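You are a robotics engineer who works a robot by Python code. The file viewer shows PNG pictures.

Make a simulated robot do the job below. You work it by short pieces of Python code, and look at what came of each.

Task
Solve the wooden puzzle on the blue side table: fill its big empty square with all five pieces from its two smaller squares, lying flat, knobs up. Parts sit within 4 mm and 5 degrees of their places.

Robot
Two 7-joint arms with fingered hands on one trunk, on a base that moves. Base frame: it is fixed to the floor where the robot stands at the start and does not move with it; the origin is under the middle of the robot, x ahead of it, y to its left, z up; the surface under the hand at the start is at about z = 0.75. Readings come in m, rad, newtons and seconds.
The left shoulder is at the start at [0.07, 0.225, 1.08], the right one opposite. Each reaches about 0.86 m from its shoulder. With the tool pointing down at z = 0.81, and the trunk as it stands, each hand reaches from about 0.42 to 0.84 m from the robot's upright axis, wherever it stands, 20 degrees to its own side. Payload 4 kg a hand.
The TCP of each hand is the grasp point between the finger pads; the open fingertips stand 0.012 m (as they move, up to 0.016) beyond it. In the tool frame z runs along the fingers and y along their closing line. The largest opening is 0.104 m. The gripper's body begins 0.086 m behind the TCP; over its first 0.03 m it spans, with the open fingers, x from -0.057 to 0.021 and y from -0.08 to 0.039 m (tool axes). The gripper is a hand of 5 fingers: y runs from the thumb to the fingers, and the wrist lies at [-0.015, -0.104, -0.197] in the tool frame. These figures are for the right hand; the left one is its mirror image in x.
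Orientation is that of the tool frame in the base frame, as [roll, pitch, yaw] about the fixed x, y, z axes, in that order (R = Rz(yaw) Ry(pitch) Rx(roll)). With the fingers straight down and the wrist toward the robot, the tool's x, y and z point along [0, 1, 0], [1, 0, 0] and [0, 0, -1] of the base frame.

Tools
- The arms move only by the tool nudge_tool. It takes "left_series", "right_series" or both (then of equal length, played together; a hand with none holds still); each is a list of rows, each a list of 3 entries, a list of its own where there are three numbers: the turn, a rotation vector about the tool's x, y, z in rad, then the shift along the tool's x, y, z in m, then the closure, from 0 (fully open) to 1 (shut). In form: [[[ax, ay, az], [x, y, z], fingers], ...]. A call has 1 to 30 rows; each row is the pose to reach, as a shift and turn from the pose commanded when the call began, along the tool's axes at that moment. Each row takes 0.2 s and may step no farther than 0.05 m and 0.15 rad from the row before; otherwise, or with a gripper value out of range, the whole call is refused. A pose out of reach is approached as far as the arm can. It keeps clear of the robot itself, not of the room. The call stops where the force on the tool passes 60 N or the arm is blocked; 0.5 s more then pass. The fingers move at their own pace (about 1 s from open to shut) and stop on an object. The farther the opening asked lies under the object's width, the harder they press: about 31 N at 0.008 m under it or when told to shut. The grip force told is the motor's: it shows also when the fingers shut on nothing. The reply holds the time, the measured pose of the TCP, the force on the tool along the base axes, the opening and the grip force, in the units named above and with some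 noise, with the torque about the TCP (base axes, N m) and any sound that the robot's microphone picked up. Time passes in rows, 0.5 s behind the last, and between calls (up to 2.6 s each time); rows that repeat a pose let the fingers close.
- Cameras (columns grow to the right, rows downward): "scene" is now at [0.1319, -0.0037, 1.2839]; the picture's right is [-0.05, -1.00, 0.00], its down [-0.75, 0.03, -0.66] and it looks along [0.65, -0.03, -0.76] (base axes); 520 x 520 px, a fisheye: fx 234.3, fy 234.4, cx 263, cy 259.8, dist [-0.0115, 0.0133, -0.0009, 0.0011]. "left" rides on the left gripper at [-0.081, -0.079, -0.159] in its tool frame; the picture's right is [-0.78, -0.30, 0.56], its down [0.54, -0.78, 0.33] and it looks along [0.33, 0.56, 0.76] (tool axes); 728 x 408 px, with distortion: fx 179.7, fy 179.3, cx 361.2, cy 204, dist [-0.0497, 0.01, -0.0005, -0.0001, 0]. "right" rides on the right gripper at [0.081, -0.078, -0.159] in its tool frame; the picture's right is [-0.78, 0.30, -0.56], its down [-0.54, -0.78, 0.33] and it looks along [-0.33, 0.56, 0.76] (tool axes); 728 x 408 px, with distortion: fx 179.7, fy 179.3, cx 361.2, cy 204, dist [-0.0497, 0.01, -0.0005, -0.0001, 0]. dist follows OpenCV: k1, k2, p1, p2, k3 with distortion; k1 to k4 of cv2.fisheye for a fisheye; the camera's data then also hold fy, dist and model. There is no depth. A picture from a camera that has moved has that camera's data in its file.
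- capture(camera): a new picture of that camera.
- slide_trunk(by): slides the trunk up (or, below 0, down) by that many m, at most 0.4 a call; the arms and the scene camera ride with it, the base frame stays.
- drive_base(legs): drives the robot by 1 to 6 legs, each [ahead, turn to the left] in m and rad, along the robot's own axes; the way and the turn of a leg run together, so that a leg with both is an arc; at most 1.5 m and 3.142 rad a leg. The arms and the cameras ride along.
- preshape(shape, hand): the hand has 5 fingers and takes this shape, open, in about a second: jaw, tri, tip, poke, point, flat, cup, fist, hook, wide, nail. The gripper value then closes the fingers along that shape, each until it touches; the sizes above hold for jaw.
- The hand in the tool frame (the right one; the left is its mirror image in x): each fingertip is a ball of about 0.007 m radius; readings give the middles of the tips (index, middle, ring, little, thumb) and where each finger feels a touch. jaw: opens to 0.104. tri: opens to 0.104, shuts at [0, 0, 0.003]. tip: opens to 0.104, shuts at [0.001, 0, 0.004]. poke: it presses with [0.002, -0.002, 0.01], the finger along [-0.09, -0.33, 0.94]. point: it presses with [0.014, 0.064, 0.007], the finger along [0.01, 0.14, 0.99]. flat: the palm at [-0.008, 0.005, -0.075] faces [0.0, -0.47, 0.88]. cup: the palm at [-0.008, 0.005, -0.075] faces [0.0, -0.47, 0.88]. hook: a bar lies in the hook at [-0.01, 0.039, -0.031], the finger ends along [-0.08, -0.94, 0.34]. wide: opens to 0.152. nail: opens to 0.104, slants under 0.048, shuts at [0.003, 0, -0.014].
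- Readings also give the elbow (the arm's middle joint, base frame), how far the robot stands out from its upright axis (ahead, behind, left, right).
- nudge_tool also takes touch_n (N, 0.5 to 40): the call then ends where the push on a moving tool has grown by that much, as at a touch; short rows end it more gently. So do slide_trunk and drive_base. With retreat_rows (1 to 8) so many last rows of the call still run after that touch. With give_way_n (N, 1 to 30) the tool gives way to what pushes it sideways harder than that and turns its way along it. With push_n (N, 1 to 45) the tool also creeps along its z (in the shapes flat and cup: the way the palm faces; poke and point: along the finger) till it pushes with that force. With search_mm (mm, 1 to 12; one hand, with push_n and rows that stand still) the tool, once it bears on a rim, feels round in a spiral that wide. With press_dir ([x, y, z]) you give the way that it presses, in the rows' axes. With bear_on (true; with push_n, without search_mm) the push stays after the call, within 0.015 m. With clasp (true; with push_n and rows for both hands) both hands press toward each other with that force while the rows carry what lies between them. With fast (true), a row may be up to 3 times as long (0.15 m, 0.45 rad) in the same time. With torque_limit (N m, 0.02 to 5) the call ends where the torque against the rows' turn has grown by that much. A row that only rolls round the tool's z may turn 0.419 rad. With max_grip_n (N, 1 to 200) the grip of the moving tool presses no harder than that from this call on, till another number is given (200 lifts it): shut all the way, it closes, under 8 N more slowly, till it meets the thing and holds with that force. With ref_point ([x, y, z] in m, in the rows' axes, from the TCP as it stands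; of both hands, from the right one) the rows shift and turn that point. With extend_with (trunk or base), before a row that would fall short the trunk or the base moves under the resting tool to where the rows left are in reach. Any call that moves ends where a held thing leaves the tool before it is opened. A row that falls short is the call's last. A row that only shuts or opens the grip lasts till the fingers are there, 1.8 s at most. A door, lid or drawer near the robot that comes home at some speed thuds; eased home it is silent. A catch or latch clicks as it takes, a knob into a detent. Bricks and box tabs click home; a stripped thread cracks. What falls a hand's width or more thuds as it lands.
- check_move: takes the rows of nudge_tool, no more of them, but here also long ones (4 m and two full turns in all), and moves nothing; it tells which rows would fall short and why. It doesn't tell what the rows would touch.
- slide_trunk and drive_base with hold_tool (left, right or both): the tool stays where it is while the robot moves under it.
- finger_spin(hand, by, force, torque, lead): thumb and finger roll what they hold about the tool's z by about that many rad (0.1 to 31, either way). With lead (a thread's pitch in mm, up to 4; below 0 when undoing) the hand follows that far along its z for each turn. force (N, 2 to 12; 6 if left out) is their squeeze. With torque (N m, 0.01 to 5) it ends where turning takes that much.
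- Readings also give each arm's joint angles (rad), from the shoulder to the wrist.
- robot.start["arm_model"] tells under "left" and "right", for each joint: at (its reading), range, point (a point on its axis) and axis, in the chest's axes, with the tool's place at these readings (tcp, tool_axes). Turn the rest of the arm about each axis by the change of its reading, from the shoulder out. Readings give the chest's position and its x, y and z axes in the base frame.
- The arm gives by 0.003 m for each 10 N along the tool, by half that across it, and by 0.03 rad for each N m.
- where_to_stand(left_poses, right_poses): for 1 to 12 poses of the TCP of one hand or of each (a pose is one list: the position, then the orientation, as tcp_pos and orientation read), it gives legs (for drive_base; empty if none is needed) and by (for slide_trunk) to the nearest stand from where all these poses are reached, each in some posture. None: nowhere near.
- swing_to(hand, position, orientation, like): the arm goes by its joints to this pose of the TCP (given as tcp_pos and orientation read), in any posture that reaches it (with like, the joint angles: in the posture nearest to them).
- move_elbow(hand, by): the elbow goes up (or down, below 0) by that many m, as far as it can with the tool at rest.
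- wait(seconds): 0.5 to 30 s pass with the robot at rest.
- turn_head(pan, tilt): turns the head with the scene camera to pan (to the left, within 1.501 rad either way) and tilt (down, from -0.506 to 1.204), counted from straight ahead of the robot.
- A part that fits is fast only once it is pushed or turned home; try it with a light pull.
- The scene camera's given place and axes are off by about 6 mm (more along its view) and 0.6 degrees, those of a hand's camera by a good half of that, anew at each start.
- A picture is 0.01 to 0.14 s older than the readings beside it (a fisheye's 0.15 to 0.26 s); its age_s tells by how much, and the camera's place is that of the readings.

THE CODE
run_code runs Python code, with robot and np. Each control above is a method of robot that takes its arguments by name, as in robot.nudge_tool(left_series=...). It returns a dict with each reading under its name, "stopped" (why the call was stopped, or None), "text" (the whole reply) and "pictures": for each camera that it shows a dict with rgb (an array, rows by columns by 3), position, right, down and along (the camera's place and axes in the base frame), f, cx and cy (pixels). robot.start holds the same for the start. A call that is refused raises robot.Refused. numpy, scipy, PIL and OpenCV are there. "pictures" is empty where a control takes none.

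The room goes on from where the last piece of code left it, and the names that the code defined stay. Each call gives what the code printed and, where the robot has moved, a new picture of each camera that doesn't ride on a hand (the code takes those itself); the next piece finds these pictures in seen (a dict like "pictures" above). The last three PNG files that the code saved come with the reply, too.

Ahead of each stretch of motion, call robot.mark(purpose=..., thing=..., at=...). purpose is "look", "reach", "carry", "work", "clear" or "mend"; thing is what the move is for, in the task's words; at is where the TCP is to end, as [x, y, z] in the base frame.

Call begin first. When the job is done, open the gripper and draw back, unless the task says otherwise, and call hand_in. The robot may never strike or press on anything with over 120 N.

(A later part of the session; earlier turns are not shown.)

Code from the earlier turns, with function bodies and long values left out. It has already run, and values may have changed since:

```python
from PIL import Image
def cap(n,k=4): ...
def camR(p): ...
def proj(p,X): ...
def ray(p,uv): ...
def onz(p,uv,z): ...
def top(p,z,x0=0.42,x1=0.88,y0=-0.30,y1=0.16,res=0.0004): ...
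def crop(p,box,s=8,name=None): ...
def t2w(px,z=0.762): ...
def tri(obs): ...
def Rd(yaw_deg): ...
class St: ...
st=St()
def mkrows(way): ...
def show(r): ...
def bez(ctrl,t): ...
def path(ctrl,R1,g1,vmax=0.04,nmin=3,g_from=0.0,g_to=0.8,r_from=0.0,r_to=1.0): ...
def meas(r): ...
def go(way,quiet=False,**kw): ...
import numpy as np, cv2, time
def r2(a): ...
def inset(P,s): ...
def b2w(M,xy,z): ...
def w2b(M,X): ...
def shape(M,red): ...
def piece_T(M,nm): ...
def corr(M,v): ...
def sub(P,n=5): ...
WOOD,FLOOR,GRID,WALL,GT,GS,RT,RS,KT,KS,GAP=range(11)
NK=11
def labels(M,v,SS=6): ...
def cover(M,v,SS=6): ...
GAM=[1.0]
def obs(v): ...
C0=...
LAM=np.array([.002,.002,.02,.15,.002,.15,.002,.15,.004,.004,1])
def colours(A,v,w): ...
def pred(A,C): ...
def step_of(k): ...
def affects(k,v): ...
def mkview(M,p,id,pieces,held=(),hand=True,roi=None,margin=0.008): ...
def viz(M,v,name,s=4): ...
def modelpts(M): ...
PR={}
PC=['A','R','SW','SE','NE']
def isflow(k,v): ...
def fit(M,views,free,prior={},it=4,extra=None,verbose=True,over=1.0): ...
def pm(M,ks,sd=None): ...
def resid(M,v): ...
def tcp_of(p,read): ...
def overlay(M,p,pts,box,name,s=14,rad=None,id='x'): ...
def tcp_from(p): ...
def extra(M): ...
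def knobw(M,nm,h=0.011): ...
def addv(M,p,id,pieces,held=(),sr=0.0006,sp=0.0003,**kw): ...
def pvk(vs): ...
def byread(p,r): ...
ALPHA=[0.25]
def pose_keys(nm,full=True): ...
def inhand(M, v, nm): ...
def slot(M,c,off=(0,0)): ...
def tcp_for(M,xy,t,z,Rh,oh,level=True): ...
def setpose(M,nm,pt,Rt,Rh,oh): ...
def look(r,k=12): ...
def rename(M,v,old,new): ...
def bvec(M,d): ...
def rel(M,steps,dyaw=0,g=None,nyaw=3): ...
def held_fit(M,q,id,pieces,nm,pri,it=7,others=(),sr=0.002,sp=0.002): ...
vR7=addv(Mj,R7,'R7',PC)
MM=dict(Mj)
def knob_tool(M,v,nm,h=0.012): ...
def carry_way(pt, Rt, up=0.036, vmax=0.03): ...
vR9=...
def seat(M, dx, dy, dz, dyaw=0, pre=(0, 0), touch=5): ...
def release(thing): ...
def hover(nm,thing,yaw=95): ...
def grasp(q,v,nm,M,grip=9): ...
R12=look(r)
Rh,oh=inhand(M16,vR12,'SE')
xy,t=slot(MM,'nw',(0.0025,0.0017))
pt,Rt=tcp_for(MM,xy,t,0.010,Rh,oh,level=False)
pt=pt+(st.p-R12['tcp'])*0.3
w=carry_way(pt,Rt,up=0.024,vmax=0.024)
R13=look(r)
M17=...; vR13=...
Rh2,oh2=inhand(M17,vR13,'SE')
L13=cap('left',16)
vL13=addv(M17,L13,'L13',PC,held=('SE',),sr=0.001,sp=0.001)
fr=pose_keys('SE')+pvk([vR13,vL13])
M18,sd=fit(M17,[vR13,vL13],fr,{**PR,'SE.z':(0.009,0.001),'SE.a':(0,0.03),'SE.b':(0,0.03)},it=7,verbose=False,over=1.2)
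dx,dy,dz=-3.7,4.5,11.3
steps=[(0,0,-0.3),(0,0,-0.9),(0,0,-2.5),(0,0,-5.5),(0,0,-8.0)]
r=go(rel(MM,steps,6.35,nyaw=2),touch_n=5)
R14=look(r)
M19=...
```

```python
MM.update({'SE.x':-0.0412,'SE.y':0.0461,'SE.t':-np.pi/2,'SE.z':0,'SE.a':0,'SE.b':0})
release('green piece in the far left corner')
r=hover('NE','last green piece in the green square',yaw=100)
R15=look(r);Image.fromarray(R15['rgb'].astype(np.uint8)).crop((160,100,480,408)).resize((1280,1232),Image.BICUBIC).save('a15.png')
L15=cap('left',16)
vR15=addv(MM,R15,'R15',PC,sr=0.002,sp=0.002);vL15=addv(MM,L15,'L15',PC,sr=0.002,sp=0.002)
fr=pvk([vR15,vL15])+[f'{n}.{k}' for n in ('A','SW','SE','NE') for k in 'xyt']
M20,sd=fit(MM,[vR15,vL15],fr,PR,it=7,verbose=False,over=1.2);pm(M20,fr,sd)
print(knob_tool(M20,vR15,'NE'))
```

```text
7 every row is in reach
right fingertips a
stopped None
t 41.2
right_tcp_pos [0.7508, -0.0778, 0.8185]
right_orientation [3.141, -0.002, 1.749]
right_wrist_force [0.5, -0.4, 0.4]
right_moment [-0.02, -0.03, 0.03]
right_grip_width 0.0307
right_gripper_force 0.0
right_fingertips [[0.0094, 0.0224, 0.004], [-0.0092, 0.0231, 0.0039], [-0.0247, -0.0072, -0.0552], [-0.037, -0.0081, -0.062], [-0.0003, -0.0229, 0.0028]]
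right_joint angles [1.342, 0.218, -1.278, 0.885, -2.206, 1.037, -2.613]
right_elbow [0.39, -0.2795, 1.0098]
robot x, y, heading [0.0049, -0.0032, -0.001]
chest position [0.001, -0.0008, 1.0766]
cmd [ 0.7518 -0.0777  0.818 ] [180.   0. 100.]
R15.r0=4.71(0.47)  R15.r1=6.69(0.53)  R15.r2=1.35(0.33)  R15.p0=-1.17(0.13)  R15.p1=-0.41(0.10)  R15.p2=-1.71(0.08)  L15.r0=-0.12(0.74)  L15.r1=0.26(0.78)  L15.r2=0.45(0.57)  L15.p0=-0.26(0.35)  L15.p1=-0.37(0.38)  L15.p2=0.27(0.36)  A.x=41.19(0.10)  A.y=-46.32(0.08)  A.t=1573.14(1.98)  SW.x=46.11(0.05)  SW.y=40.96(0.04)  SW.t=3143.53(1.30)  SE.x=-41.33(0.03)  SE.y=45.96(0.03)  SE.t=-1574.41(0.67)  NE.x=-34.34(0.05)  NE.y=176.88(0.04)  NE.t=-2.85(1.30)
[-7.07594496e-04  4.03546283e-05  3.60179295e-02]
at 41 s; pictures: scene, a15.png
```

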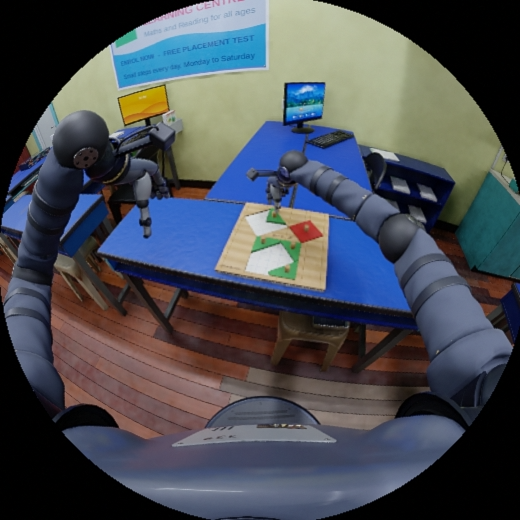

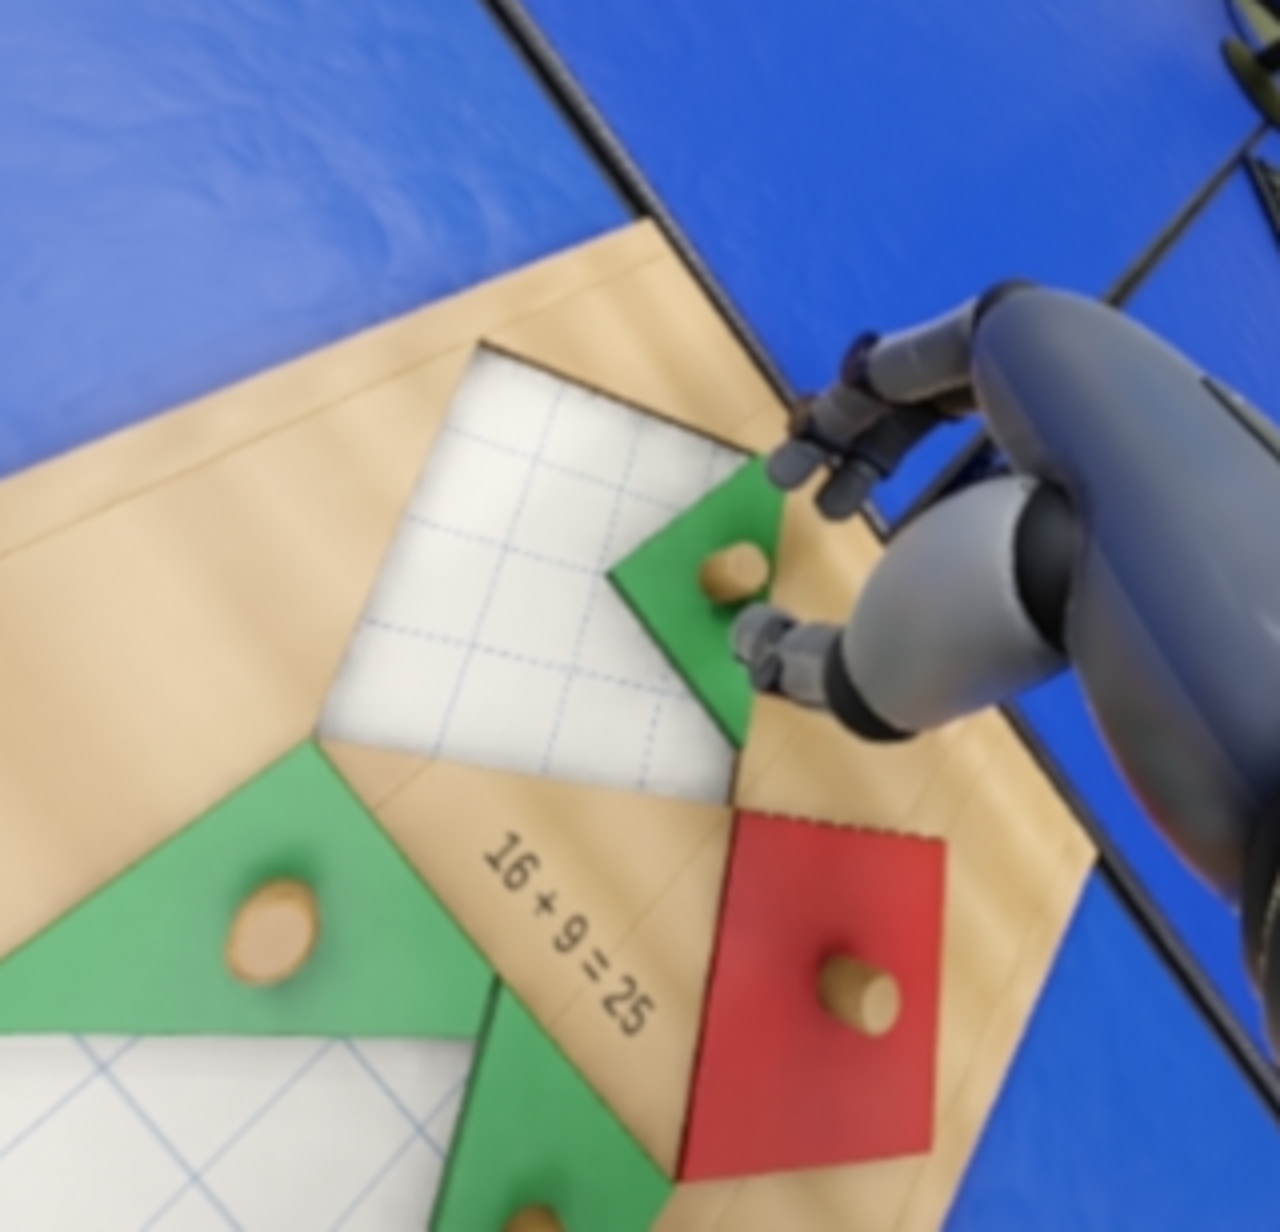

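```python
for n in ('A','SW','SE','NE'):
    for k in 'xyt': MM[f'{n}.{k}']=M20[f'{n}.{k}']
r=grasp(R15,vR15,'NE',M20)
R16=look(r);crop(R16,(280,160,410,300),9,'a16.png')
M21=dict(MM)
for k in 'rp':
    for i in range(3): M21[f'R16.{k}{i}']=M20[f'R15.{k}{i}']
M21,vR16=held_fit(M21,R16,'R16',PC,'NE',{'NE.z':(0.0,0.0004),'NE.a':(0,0.008),'NE.b':(0,0.008)})
Rh,oh=inhand(M21,vR16,'NE');print(np.degrees(Rh.as_euler('xyz')),oh,knob_tool(M21,vR16,'NE'))
# measure the gap between the two far pieces from the picture before
pc=corr(M20,vR15);u=MM['u']
ss=np.linspace(-0.006,0.006,25);prof=[]
for s_ in ss:
    P_=np.array([[0,2.5*u]+np.array([0.6,-0.8])*t_+np.array([0.8,0.6])*s_ for t_ in np.linspace(0.004,0.011,8)])
    uv=proj(pc,b2w(M20,P_,M20['zf']+M20['t'])).astype(np.float32)
    prof.append(cv2.remap(R15['rgb'],uv[None,:,0],uv[None,:,1],cv2.INTER_CUBIC)[0].mean(0))
print(np.c_[ss*1000,np.array(prof).round()])
```

```text
shift [ 9.76284969e-05 -7.09532491e-04 -3.25306905e-02]
stopped None
t 44.0
right_tcp_pos [0.7517, -0.0772, 0.7867]
right_orientation [3.141, -0.001, 1.749]
right_wrist_force [-1.4, 0.7, 0.3]
right_moment [0.0, 0.0, 0.02]
right_grip_width 0.0065
right_gripper_force 6.4
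right_fingertips [[0.0081, 0.0107, 0.0048], [-0.0076, 0.0107, 0.0048], [-0.0246, -0.0074, -0.0587], [-0.0359, -0.0069, -0.0641], [-0.0001, -0.0119, 0.0035]]
right_joint angles [1.3, 0.204, -1.297, 0.848, -2.222, 0.976, -2.611]
right_elbow [0.3862, -0.2725, 0.9967]
robot x, y, heading [0.0049, -0.0032, -0.001]
chest position [0.0009, -0.0008, 1.0766]
right_touch [[0.005, 0.007, 0.0042], [-0.0051, 0.007, 0.0041], None, None, [-0.0001, -0.0059, 0.0036]]
cmd [ 0.7519 -0.0784  0.7855] [180.   0. 100.]
[-0.03, 0.07, 0.23]
NE.x=-34.68(0.07)  NE.y=177.21(0.12)  NE.t=-17.92(2.47)  NE.z=0.14(0.24)  NE.a=15.43(6.35)  NE.b=-4.32(5.32)
R16.r0=5.85  R16.r1=6.36  R16.r2=1.16  R16.p0=-0.28  R16.p1=0.76  R16.p2=-1.64
[-179.85802163    0.33407191 -153.15647481] [-0.00068193  0.00175525  0.02306754] [2.85066235e-04 8.00792844e-05 4.16264367e-03]
[[ -6.   98.  172.  115. ]
 [ -5.5  97.  171.  115. ]
 [ -5.   97.  171.  114. ]
 [ -4.5  97.  171.  114. ]
 [ -4.   97.  171.  114. ]
 [ -3.5  97.  171.  115. ]
 [ -3.   98.  171.  115. ]
 [ -2.5  99.  169.  114. ]
 [ -2.   96.  163.  110. ]
 [ -1.5  89.  151.  101. ]
 [ -1.   78.  133.   87. ]
 [ -0.5  66.  116.   73. ]
 [  0.   58.  105.   63. ]
 [  0.5  56.  102.   61. ]
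 [  1.   60.  110.   67. ]
 [  1.5  72.  128.   80. ]
 [  2.   84.  146.   95. ]
 [  2.5  93.  161.  106. ]
 [  3.   97.  167.  110. ]
 [  3.5  97.  168.  110. ]
 [  4.   96.  166.  108. ]
 [  4.5  96.  164.  106. ]
 [  5.   97.  162.  104. ]
 [  5.5  98.  160.  102. ]
 [  6.  100.  159.  101. ]]
at 44 s; pictures: scene, a16.png
```

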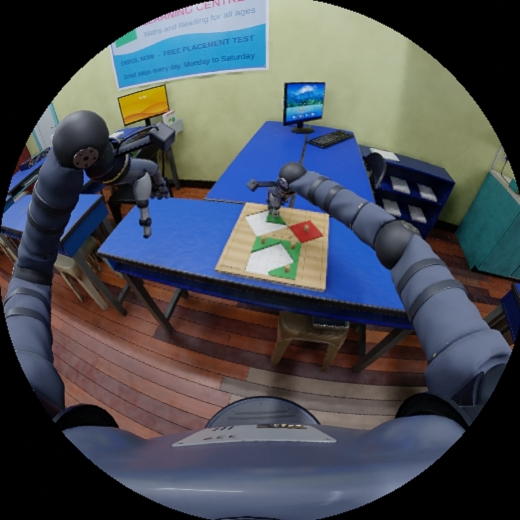

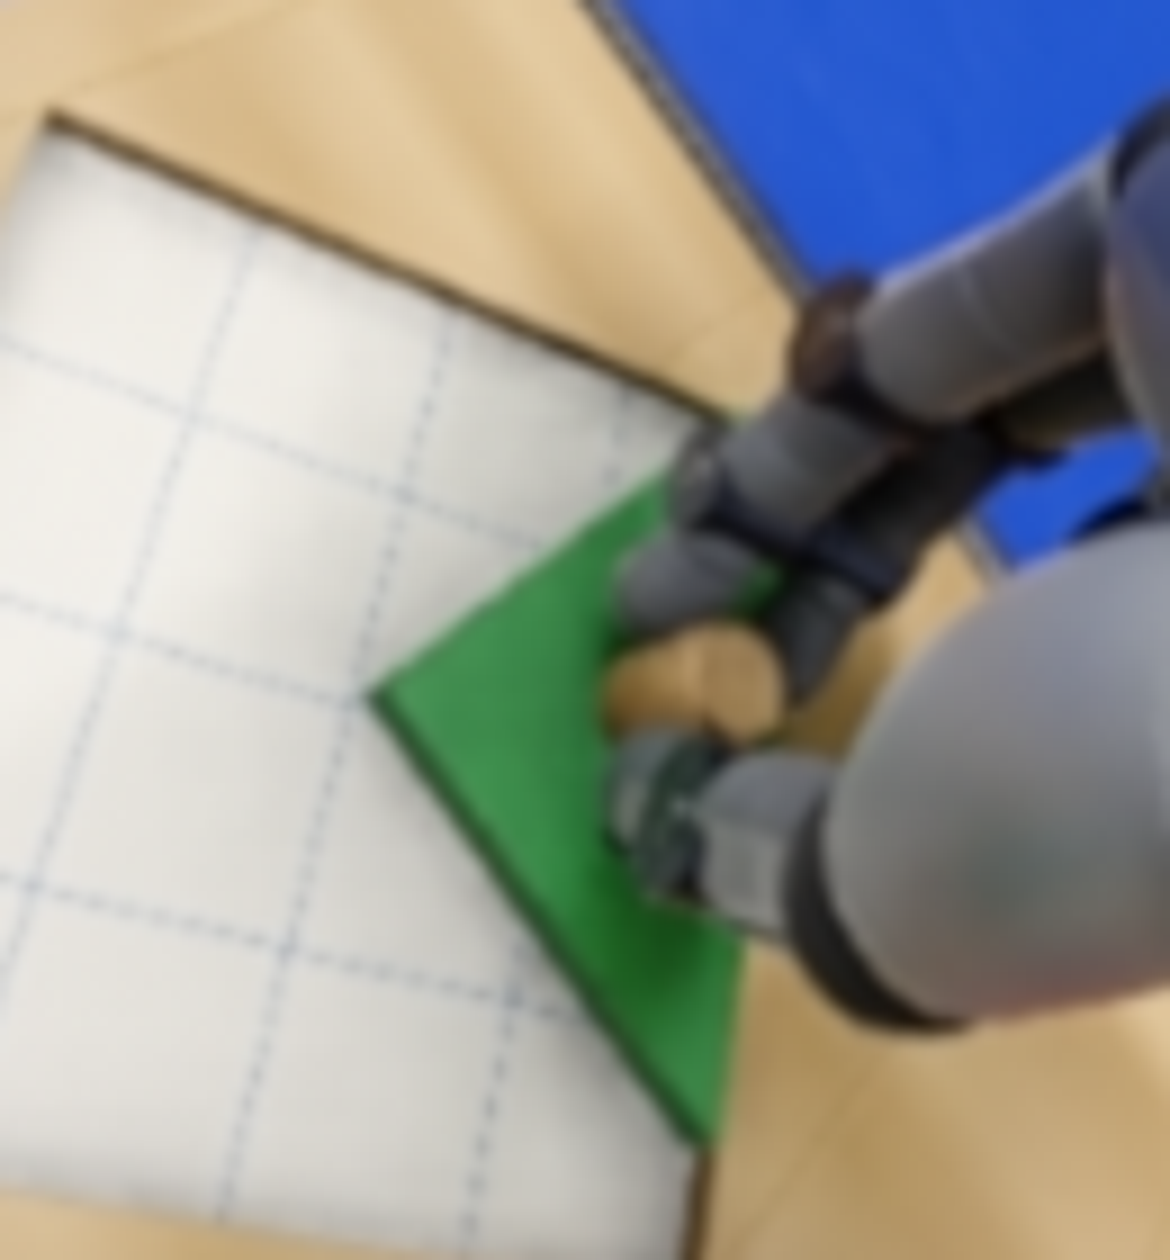

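```python
xy=np.array([-0.0450,-0.0399]);t=np.radians(-0.5)
pt,Rt=tcp_for(MM,xy,t,0.0098,Rh,oh,level=False);print(pt,np.degrees(Rt.as_euler('xyz')))
robot.mark(purpose='carry',thing='green piece to the near left corner of the big square',at=list(map(float,pt-[0,0,0.010])))
w=carry_way(pt,Rt,up=0.034,vmax=0.032)
print(len(w),[np.round((q[0]-st.p)*1000).tolist() for q in w],robot.check_move(right_series=mkrows(w))['text'][:30])
r=go(w)
R17=look(r,16);crop(R17,(280,160,410,300),9,'a17.png')
M22=dict(MM);setpose(M22,'NE',R17['tcp'],R17['Rt'],Rh,oh);pm(M22,pose_keys('NE'));print(xy,t)
M22,vR17=held_fit(M22,R17,'R17',PC,'NE',{'NE.z':(M22['NE.z'],0.0005),'NE.a':(M22['NE.a'],0.006),'NE.b':(M22['NE.b'],0.006)},it=10,sr=0.004)
Rh2,oh2=inhand(M22,vR17,'NE');print(np.degrees(Rh2.as_euler('xyz')),oh2,knob_tool(M22,vR17,'NE'))
viz(M22,vR17,'v2.png',4)
L17=cap('left',16);crop(L17,(440,110,560,215),10,'l17.png')
```

```text
[ 0.5455014  -0.00870105  0.79809326] [180.           0.         100.65529001]
14 [[0.0, 0.0, 3.0], [0.0, 0.0, 13.0], [-2.0, 1.0, 29.0], [-18.0, 6.0, 40.0], [-42.0, 14.0, 40.0], [-69.0, 23.0, 40.0], [-97.0, 33.0, 40.0], [-125.0, 42.0, 40.0], [-152.0, 51.0, 40.0], [-176.0, 60.0, 40.0], [-196.0, 66.0, 38.0], [-205.0, 69.0, 26.0], [-206.0, 70.0, 16.0], [-206.0, 70.0, 13.0]] every row is in reach
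right fi
stopped None
t 47.1
right_tcp_pos [0.5453, -0.0077, 0.7983]
right_orientation [-3.14, 0.0, 1.755]
right_wrist_force [-0.1, -1.0, 0.1]
right_moment [-0.01, 0.01, 0.02]
right_grip_width 0.0065
right_gripper_force 8.6
right_fingertips [[0.0079, 0.0114, 0.0028], [-0.0092, 0.0102, 0.0038], [-0.0248, -0.0048, -0.0655], [-0.0374, -0.0066, -0.071], [-0.0003, -0.0115, 0.0031]]
right_joint angles [1.194, 0.412, -1.382, 1.813, -2.492, 1.421, -1.963]
right_elbow [0.3601, -0.3398, 0.9684]
robot x, y, heading [0.0049, -0.0032, -0.001]
chest position [-0.0004, -0.0002, 1.0795]
right_touch [[0.0054, 0.008, 0.0039], [-0.0041, 0.0066, 0.0031], None, None, [0.0002, -0.0046, 0.0032]]
cmd [ 0.5455 -0.0087  0.7981] [-180.      0.    100.66]
NE.x=-45.90  NE.y=-40.28  NE.t=-8.73  NE.z=10.01  NE.a=6.31  NE.b=-6.04
[-0.045  -0.0399] -0.008726646259971648
NE.x=-46.22(0.09)  NE.y=-39.02(0.15)  NE.t=-24.07(2.86)  NE.z=10.62(0.25)  NE.a=7.46(5.48)  NE.b=-3.88(4.33)
R17.r0=0.89  R17.r1=6.22  R17.r2=-0.66  R17.p0=-0.08  R17.p1=0.06  R17.p2=0.02
[ 1.79887442e+02  5.55122713e-02 -1.52341373e+02] [5.71869941e-06 2.49622037e-03 2.30979093e-02] [0.00087605 0.00086672 0.00418432]
at 47 s; pictures: scene, a17.png, v2.png, l17.png
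```

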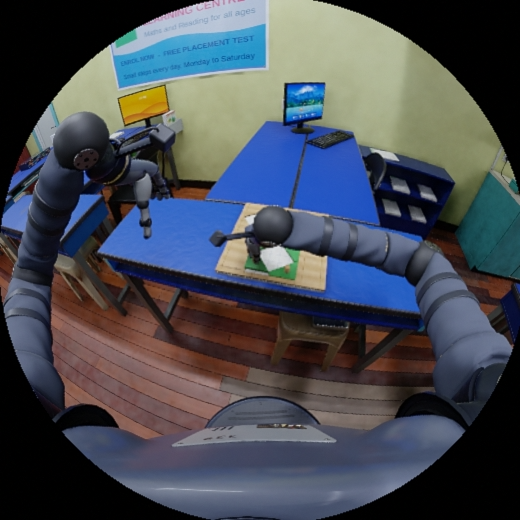

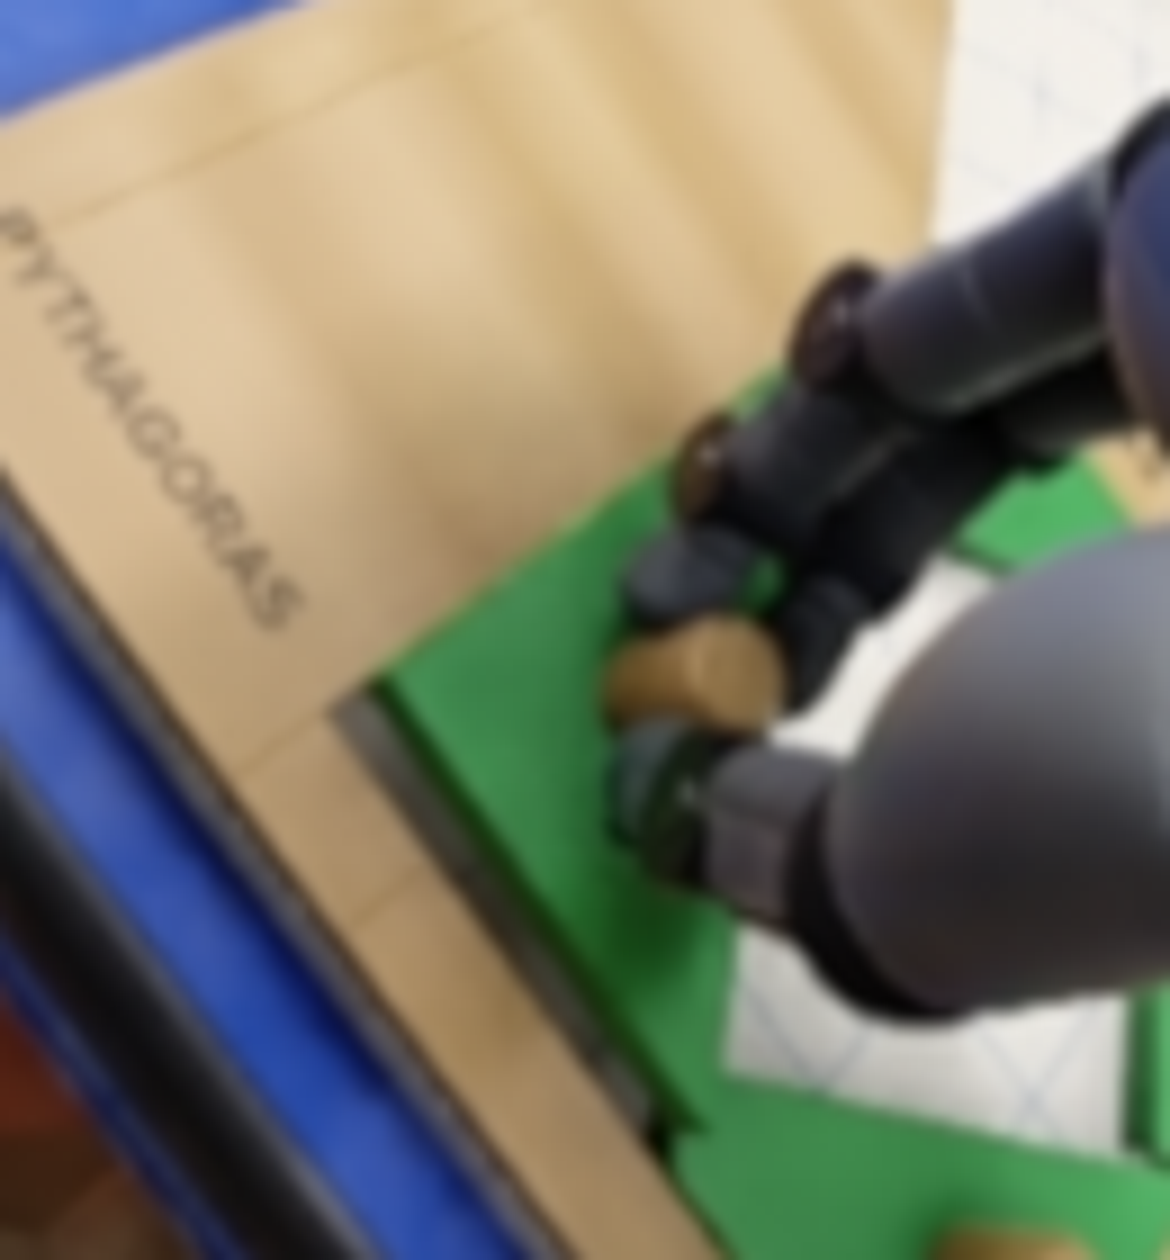

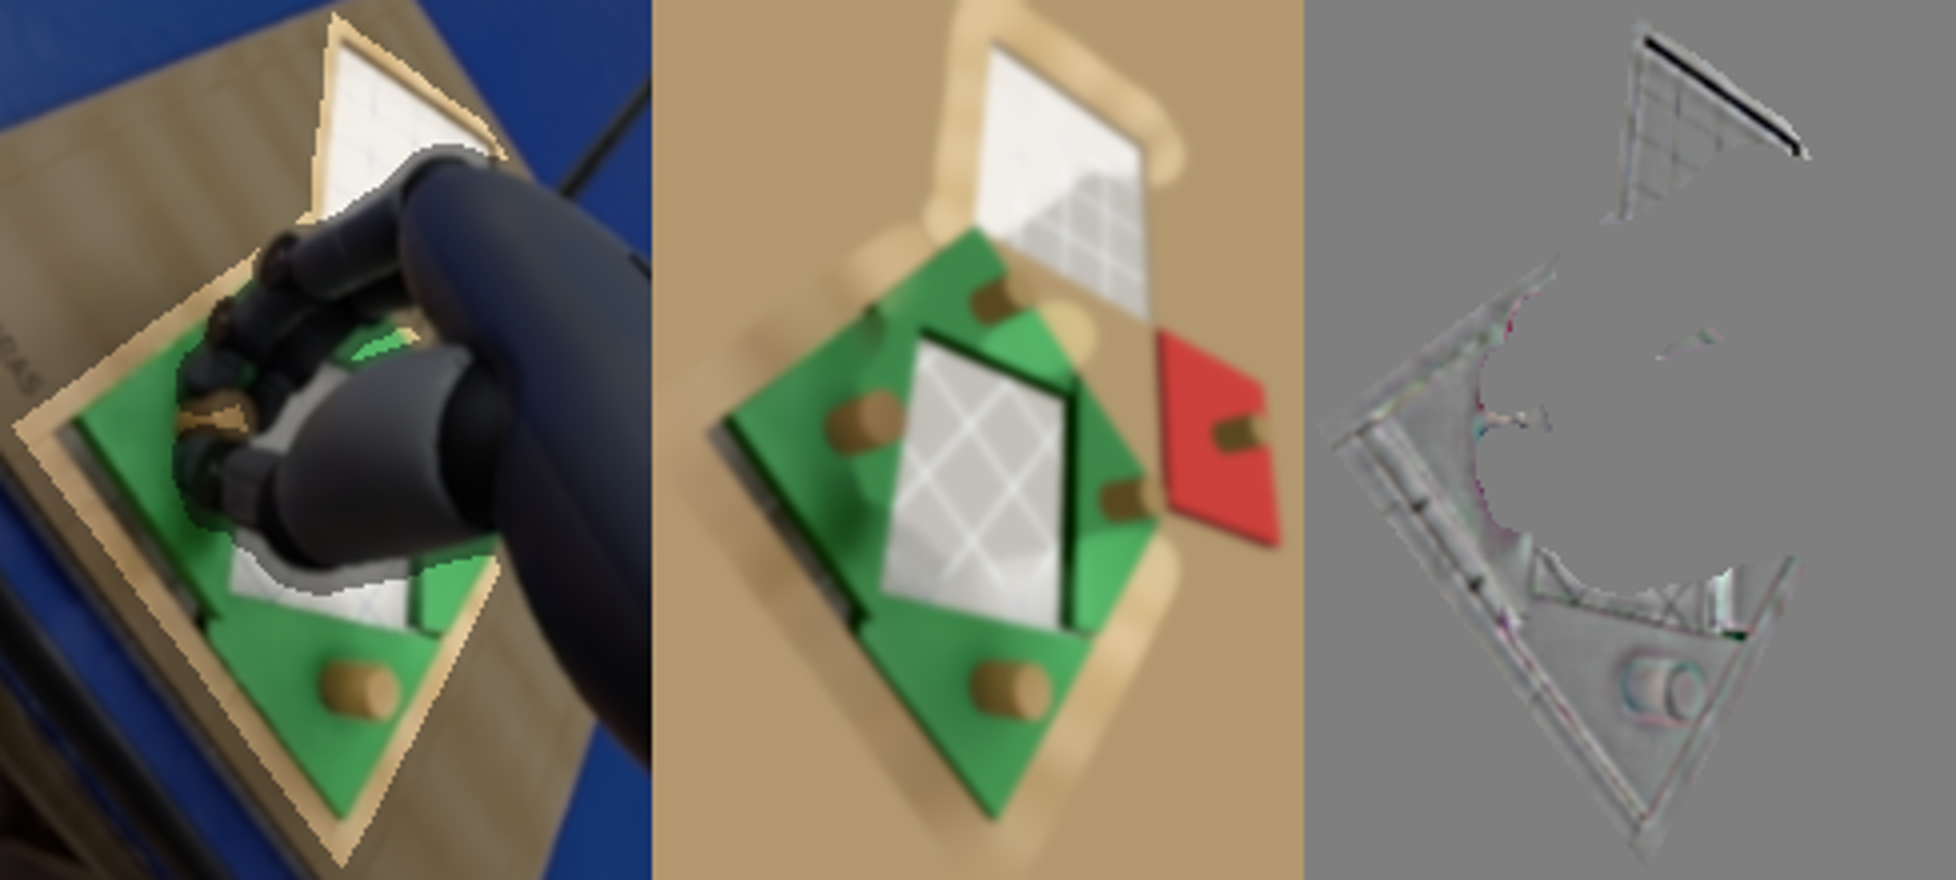

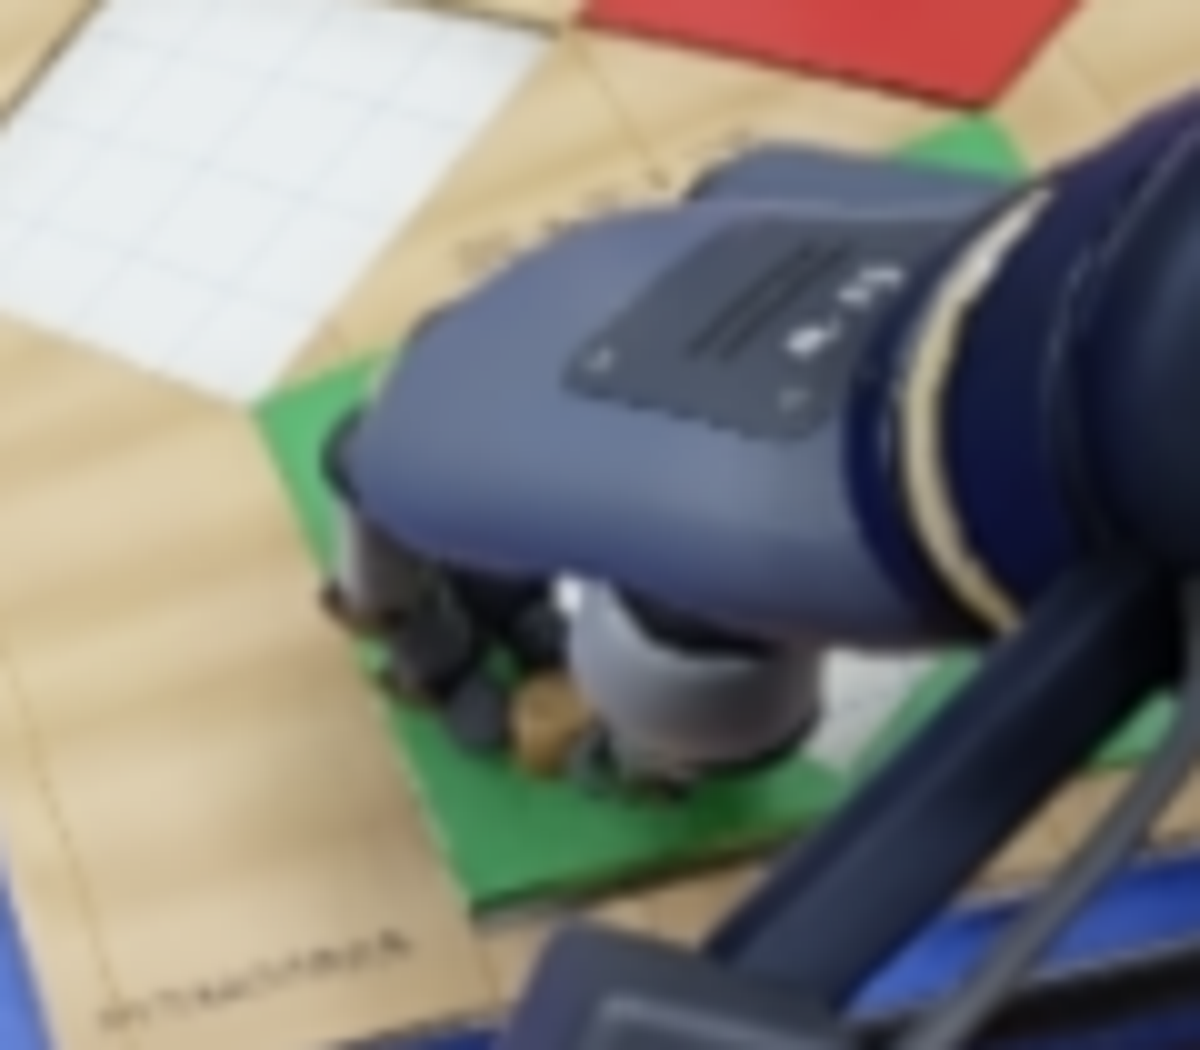

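View /workdir/runs/start0/v2.png

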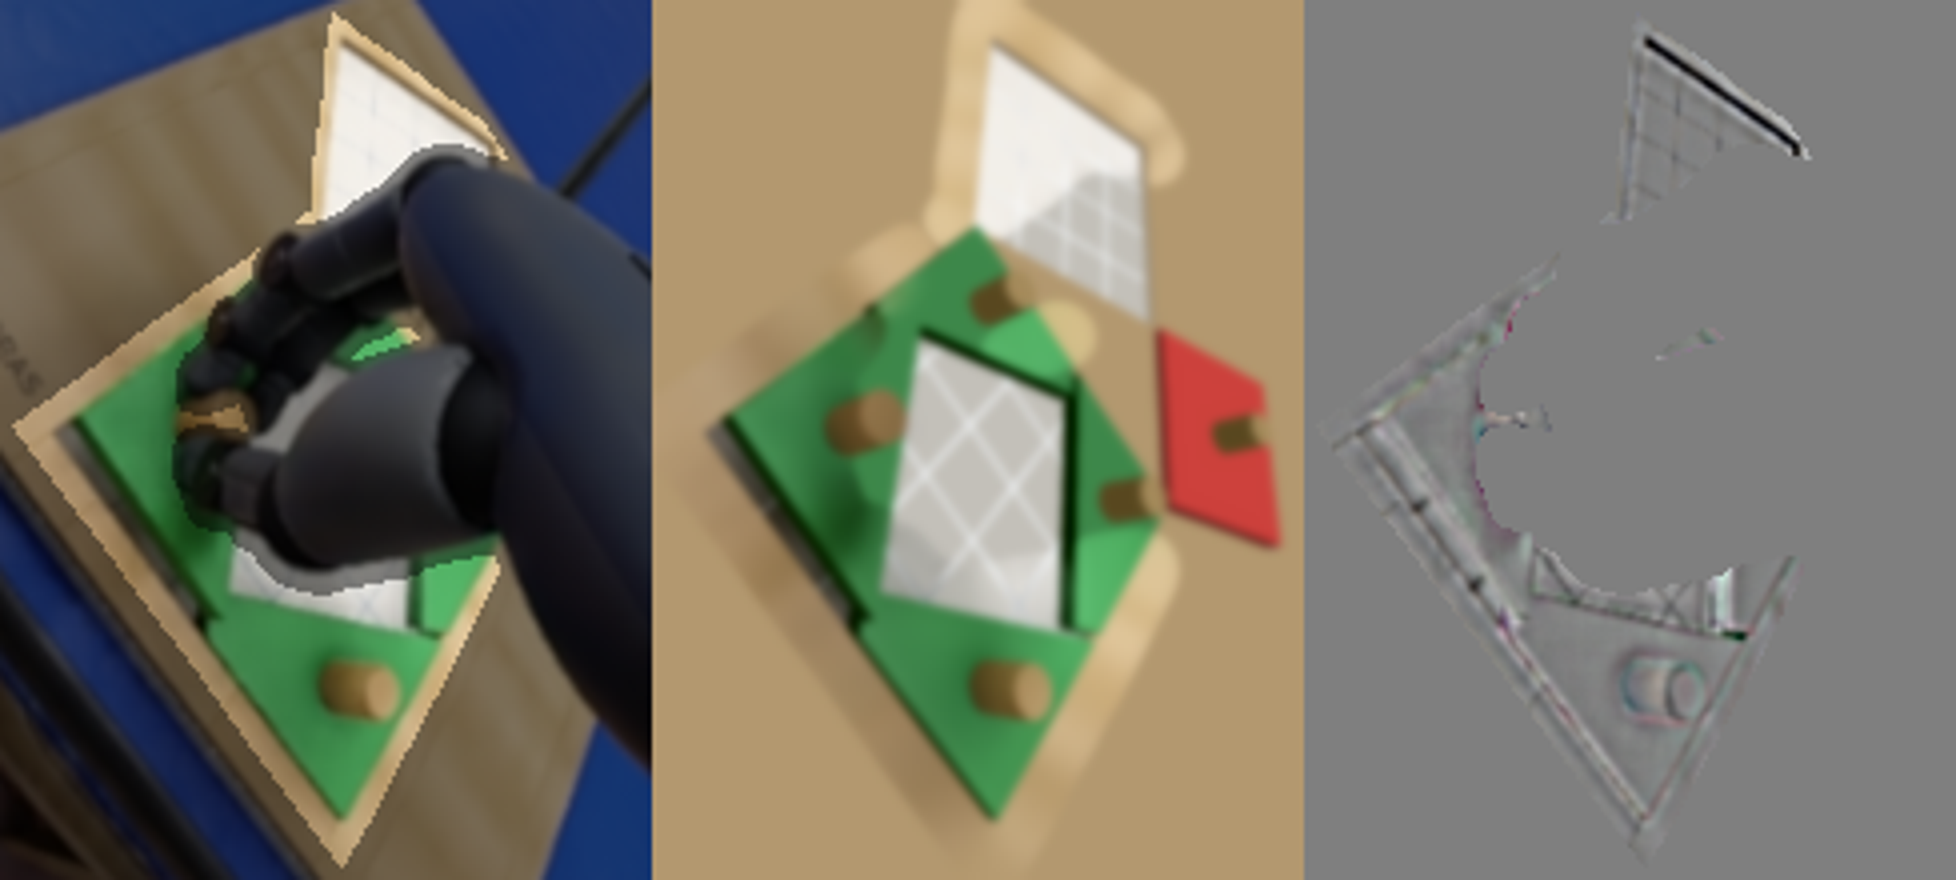

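```python
def colours(A,v,w):
    I=obs(v);a=A.reshape(-1,NK);ww=w.reshape(-1,1);c0=C0**GAM[0]
    pw=np.full(NK,0.3);pw[WALL]=30;pw[GRID]=3
    G=np.linalg.solve(a.T@(a*ww)+np.diag(pw),a.T@(I.reshape(-1,3)*ww)+pw[:,None]*c0)
    res=I-A@G.astype(np.float32);H,W=w.shape;sg=2.5
    act=[k for k in range(NK) if A[...,k].any()];n=len(act)
    N=np.zeros((H,W,n,n),np.float32);B=np.zeros((H,W,n,3),np.float32)
    for i,k in enumerate(act):
        for j in range(i,n): N[...,i,j]=N[...,j,i]=cv2.GaussianBlur(A[...,k]*A[...,act[j]]*w,(0,0),sg)
        B[...,i,:]=cv2.GaussianBlur(res*(A[...,k]*w)[...,None],(0,0),sg)
    C=np.zeros((H,W,NK,3),np.float32)+G.astype(np.float32)
    C[:,:,act]+=np.linalg.solve(N+np.diag(LAM[act]).astype(np.float32),B)
    v['G']=G
    return C
print((vR7['G'][WALL]*255).round(),(vR9['G'][WALL]*255).round(),(vR7['G'][GRID]*255).round(),(vR17['G'][WALL]*255).round())
C0[WALL]=np.clip(vR9['G'][WALL],0,1)
vL17=addv(M22,L17,'L17',PC,held=('NE',),sr=0.001,sp=0.001)
fr=pose_keys('NE')+pvk([vR17,vL17])
for al in (0.25,0.6):
    ALPHA[0]=al
    M23,sd=fit(M22,[vR17,vL17],fr,{**PR,'NE.z':(0.010,0.0007),'NE.a':(0.005,0.008),'NE.b':(-0.005,0.008)},it=8,verbose=False,over=1.2);pm(M23,fr,sd)
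    if al==0.25: M23a=M23
ALPHA[0]=0.25
viz(M23a,vR17,'v2.png');viz(M23a,vL17,'v0.png')
```

```text
[ 25.   1. -29.] [ 25.   4. -25.] [182. 189. 196.] [156. 140. 118.]
NE.x=-46.36(0.07)  NE.y=-39.37(0.13)  NE.t=-17.14(2.27)  NE.z=10.88(0.22)  NE.a=2.87(5.72)  NE.b=-0.16(3.65)  R17.r0=-1.79(0.63)  R17.r1=6.48(1.09)  R17.r2=-1.65(0.64)  R17.p0=-0.23(0.29)  R17.p1=-0.36(0.18)  R17.p2=0.49(0.15)  L17.r0=0.95(0.70)  L17.r1=-0.29(0.71)  L17.r2=1.30(0.54)  L17.p0=0.40(0.33)  L17.p1=-0.83(0.35)  L17.p2=1.00(0.38)
NE.x=-46.47(0.05)  NE.y=-39.78(0.07)  NE.t=-12.74(0.96)  NE.z=11.75(0.17)  NE.a=3.03(3.96)  NE.b=6.81(2.38)  R17.r0=-1.74(0.40)  R17.r1=3.78(0.73)  R17.r2=-1.42(0.40)  R17.p0=0.51(0.19)  R17.p1=-0.26(0.12)  R17.p2=0.49(0.11)  L17.r0=1.45(0.60)  L17.r1=1.06(0.56)  L17.r2=3.22(0.44)  L17.p0=-0.13(0.28)  L17.p1=-1.40(0.30)  L17.p2=1.93(0.29)
at 47 s; pictures: v2.png
```

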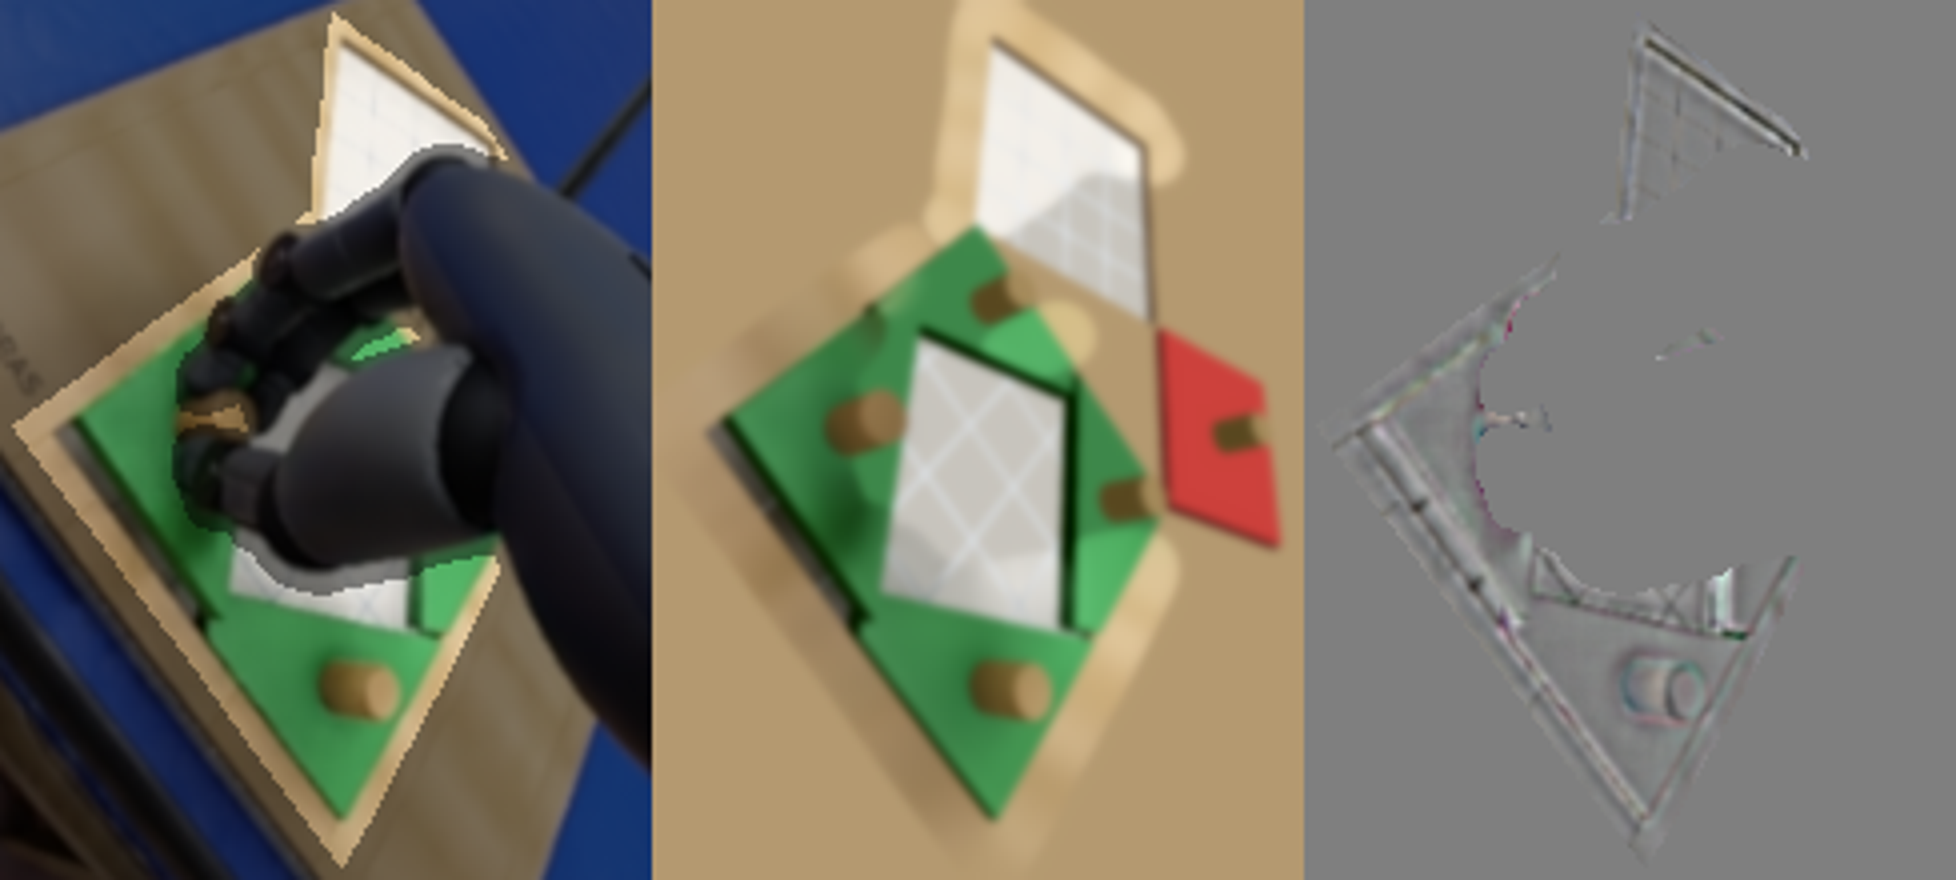

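View /workdir/runs/start0/v2.png

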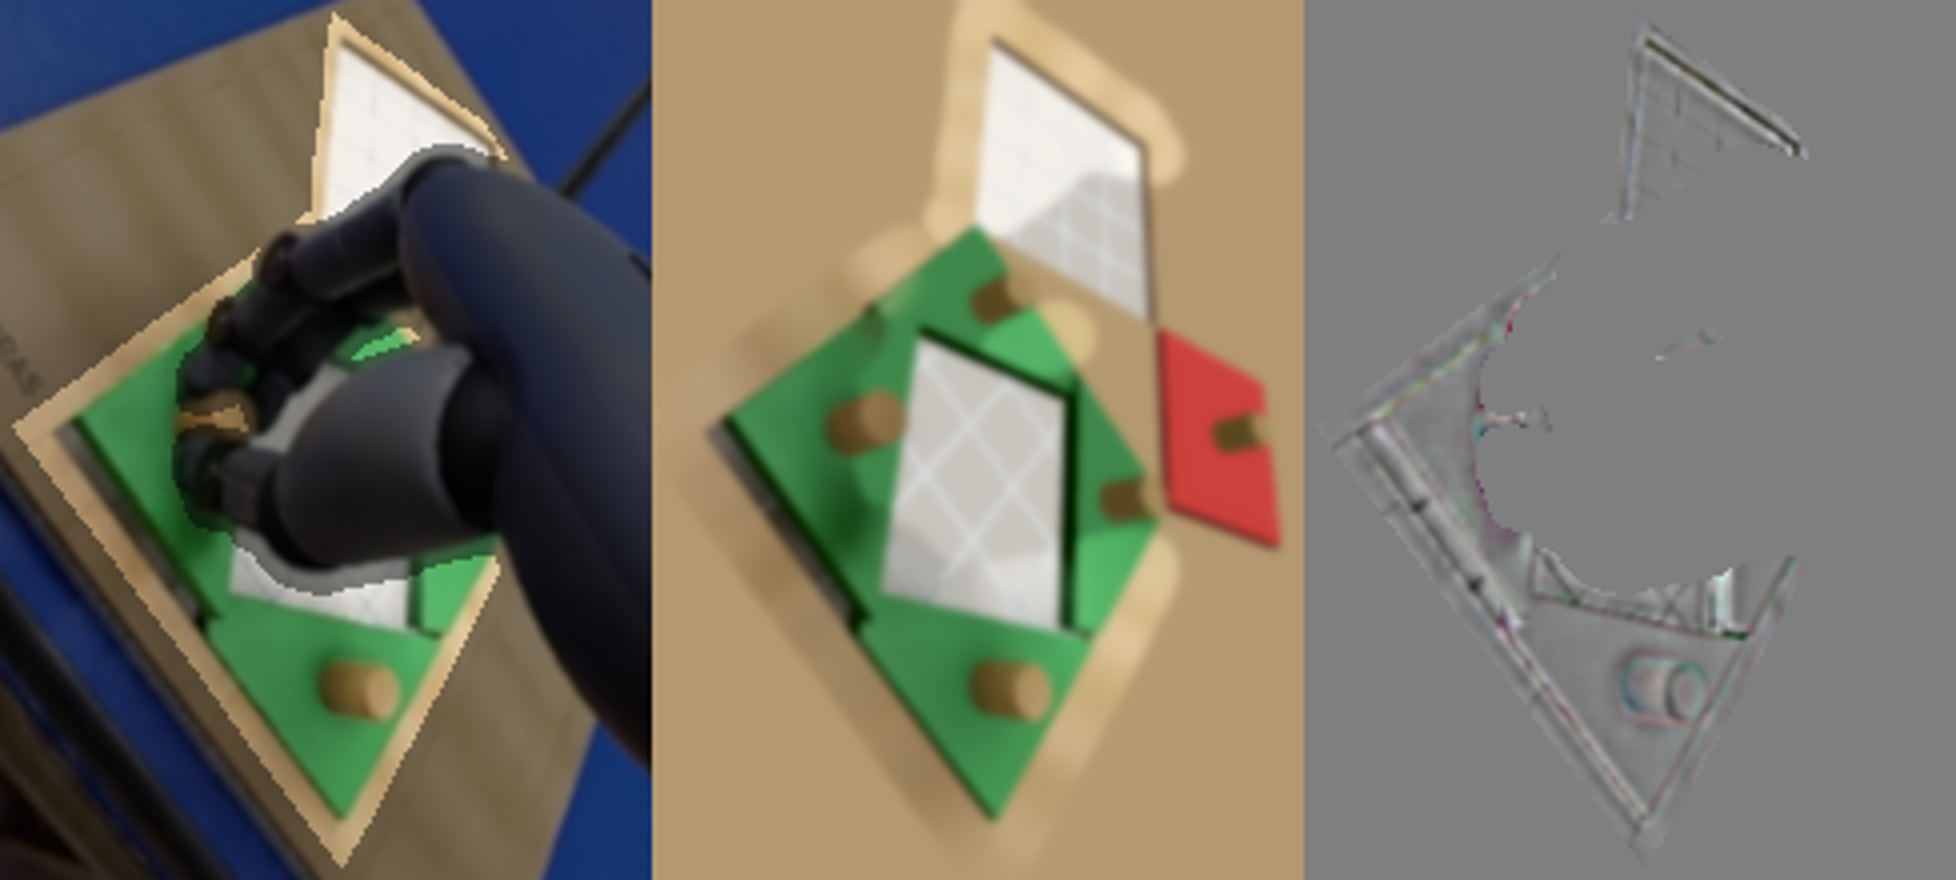

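```python
steps=[(0.8,-0.1,-1.0),(1.2,-0.2,-2.2)]+[(1.2,-0.2,-z) for z in (3.3,4.4,5.5,6.6,7.7,8.8,9.8)]
r=go(rel(MM,steps,0.4,nyaw=2),touch_n=2);print('mean',r.get('right_mean force'))
R18=look(r,16);crop(R18,(280,160,410,300),9,'a18.png')
M24=dict(M23a);dp=R18['tcp']-R17['tcp'];db=dp[:2]@r2(MM['bth']);print(db,dp[2])
M24['NE.x']+=db[0];M24['NE.y']+=db[1];M24['NE.z']+=dp[2]
for k in 'rp':
    for i in range(3): M24[f'R18.{k}{i}']=M23a[f'R17.{k}{i}']
M24,vR18=held_fit(M24,R18,'R18',PC,'NE',{'NE.z':(M24['NE.z'],0.001),'NE.a':(0,0.01),'NE.b':(0,0.01)},sr=0.004)
```

```text
stopped None
t 49.4
right_tcp_pos [0.5454, -0.0099, 0.7897]
right_orientation [-3.139, 0.001, 1.765]
right_wrist_force [-0.3, 0.7, -0.3]
right_moment [0.01, 0.0, -0.01]
right_grip_width 0.0066
right_gripper_force 8.9
right_fingertips [[0.0079, 0.0114, 0.0028], [-0.0092, 0.0102, 0.0038], [-0.0248, -0.0048, -0.0655], [-0.0374, -0.0066, -0.071], [-0.0003, -0.0115, 0.0031]]
right_joint angles [1.18, 0.421, -1.395, 1.813, -2.505, 1.4, -1.967]
right_elbow [0.3582, -0.3433, 0.9652]
robot x, y, heading [0.0049, -0.0032, -0.001]
chest position [-0.0004, -0.0001, 1.0795]
right_touch [[0.0055, 0.008, 0.0043], [-0.0044, 0.0078, 0.0051], None, None, [-0.0001, -0.0054, 0.0031]]
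cmd [ 0.545  -0.0098  0.7883] [180.     0.   101.06]
mean None
[0.00209101 0.00069115] -0.008600000000000052
NE.x=-44.57(0.12)  NE.y=-40.38(0.20)  NE.t=-10.61(2.60)  NE.z=2.33(0.26)  NE.a=0.95(7.95)  NE.b=1.38(5.51)
R18.r0=-0.26  R18.r1=5.27  R18.r2=-3.07  R18.p0=-0.96  R18.p1=0.78  R18.p2=0.29
at 49 s; pictures: scene, a18.png
```

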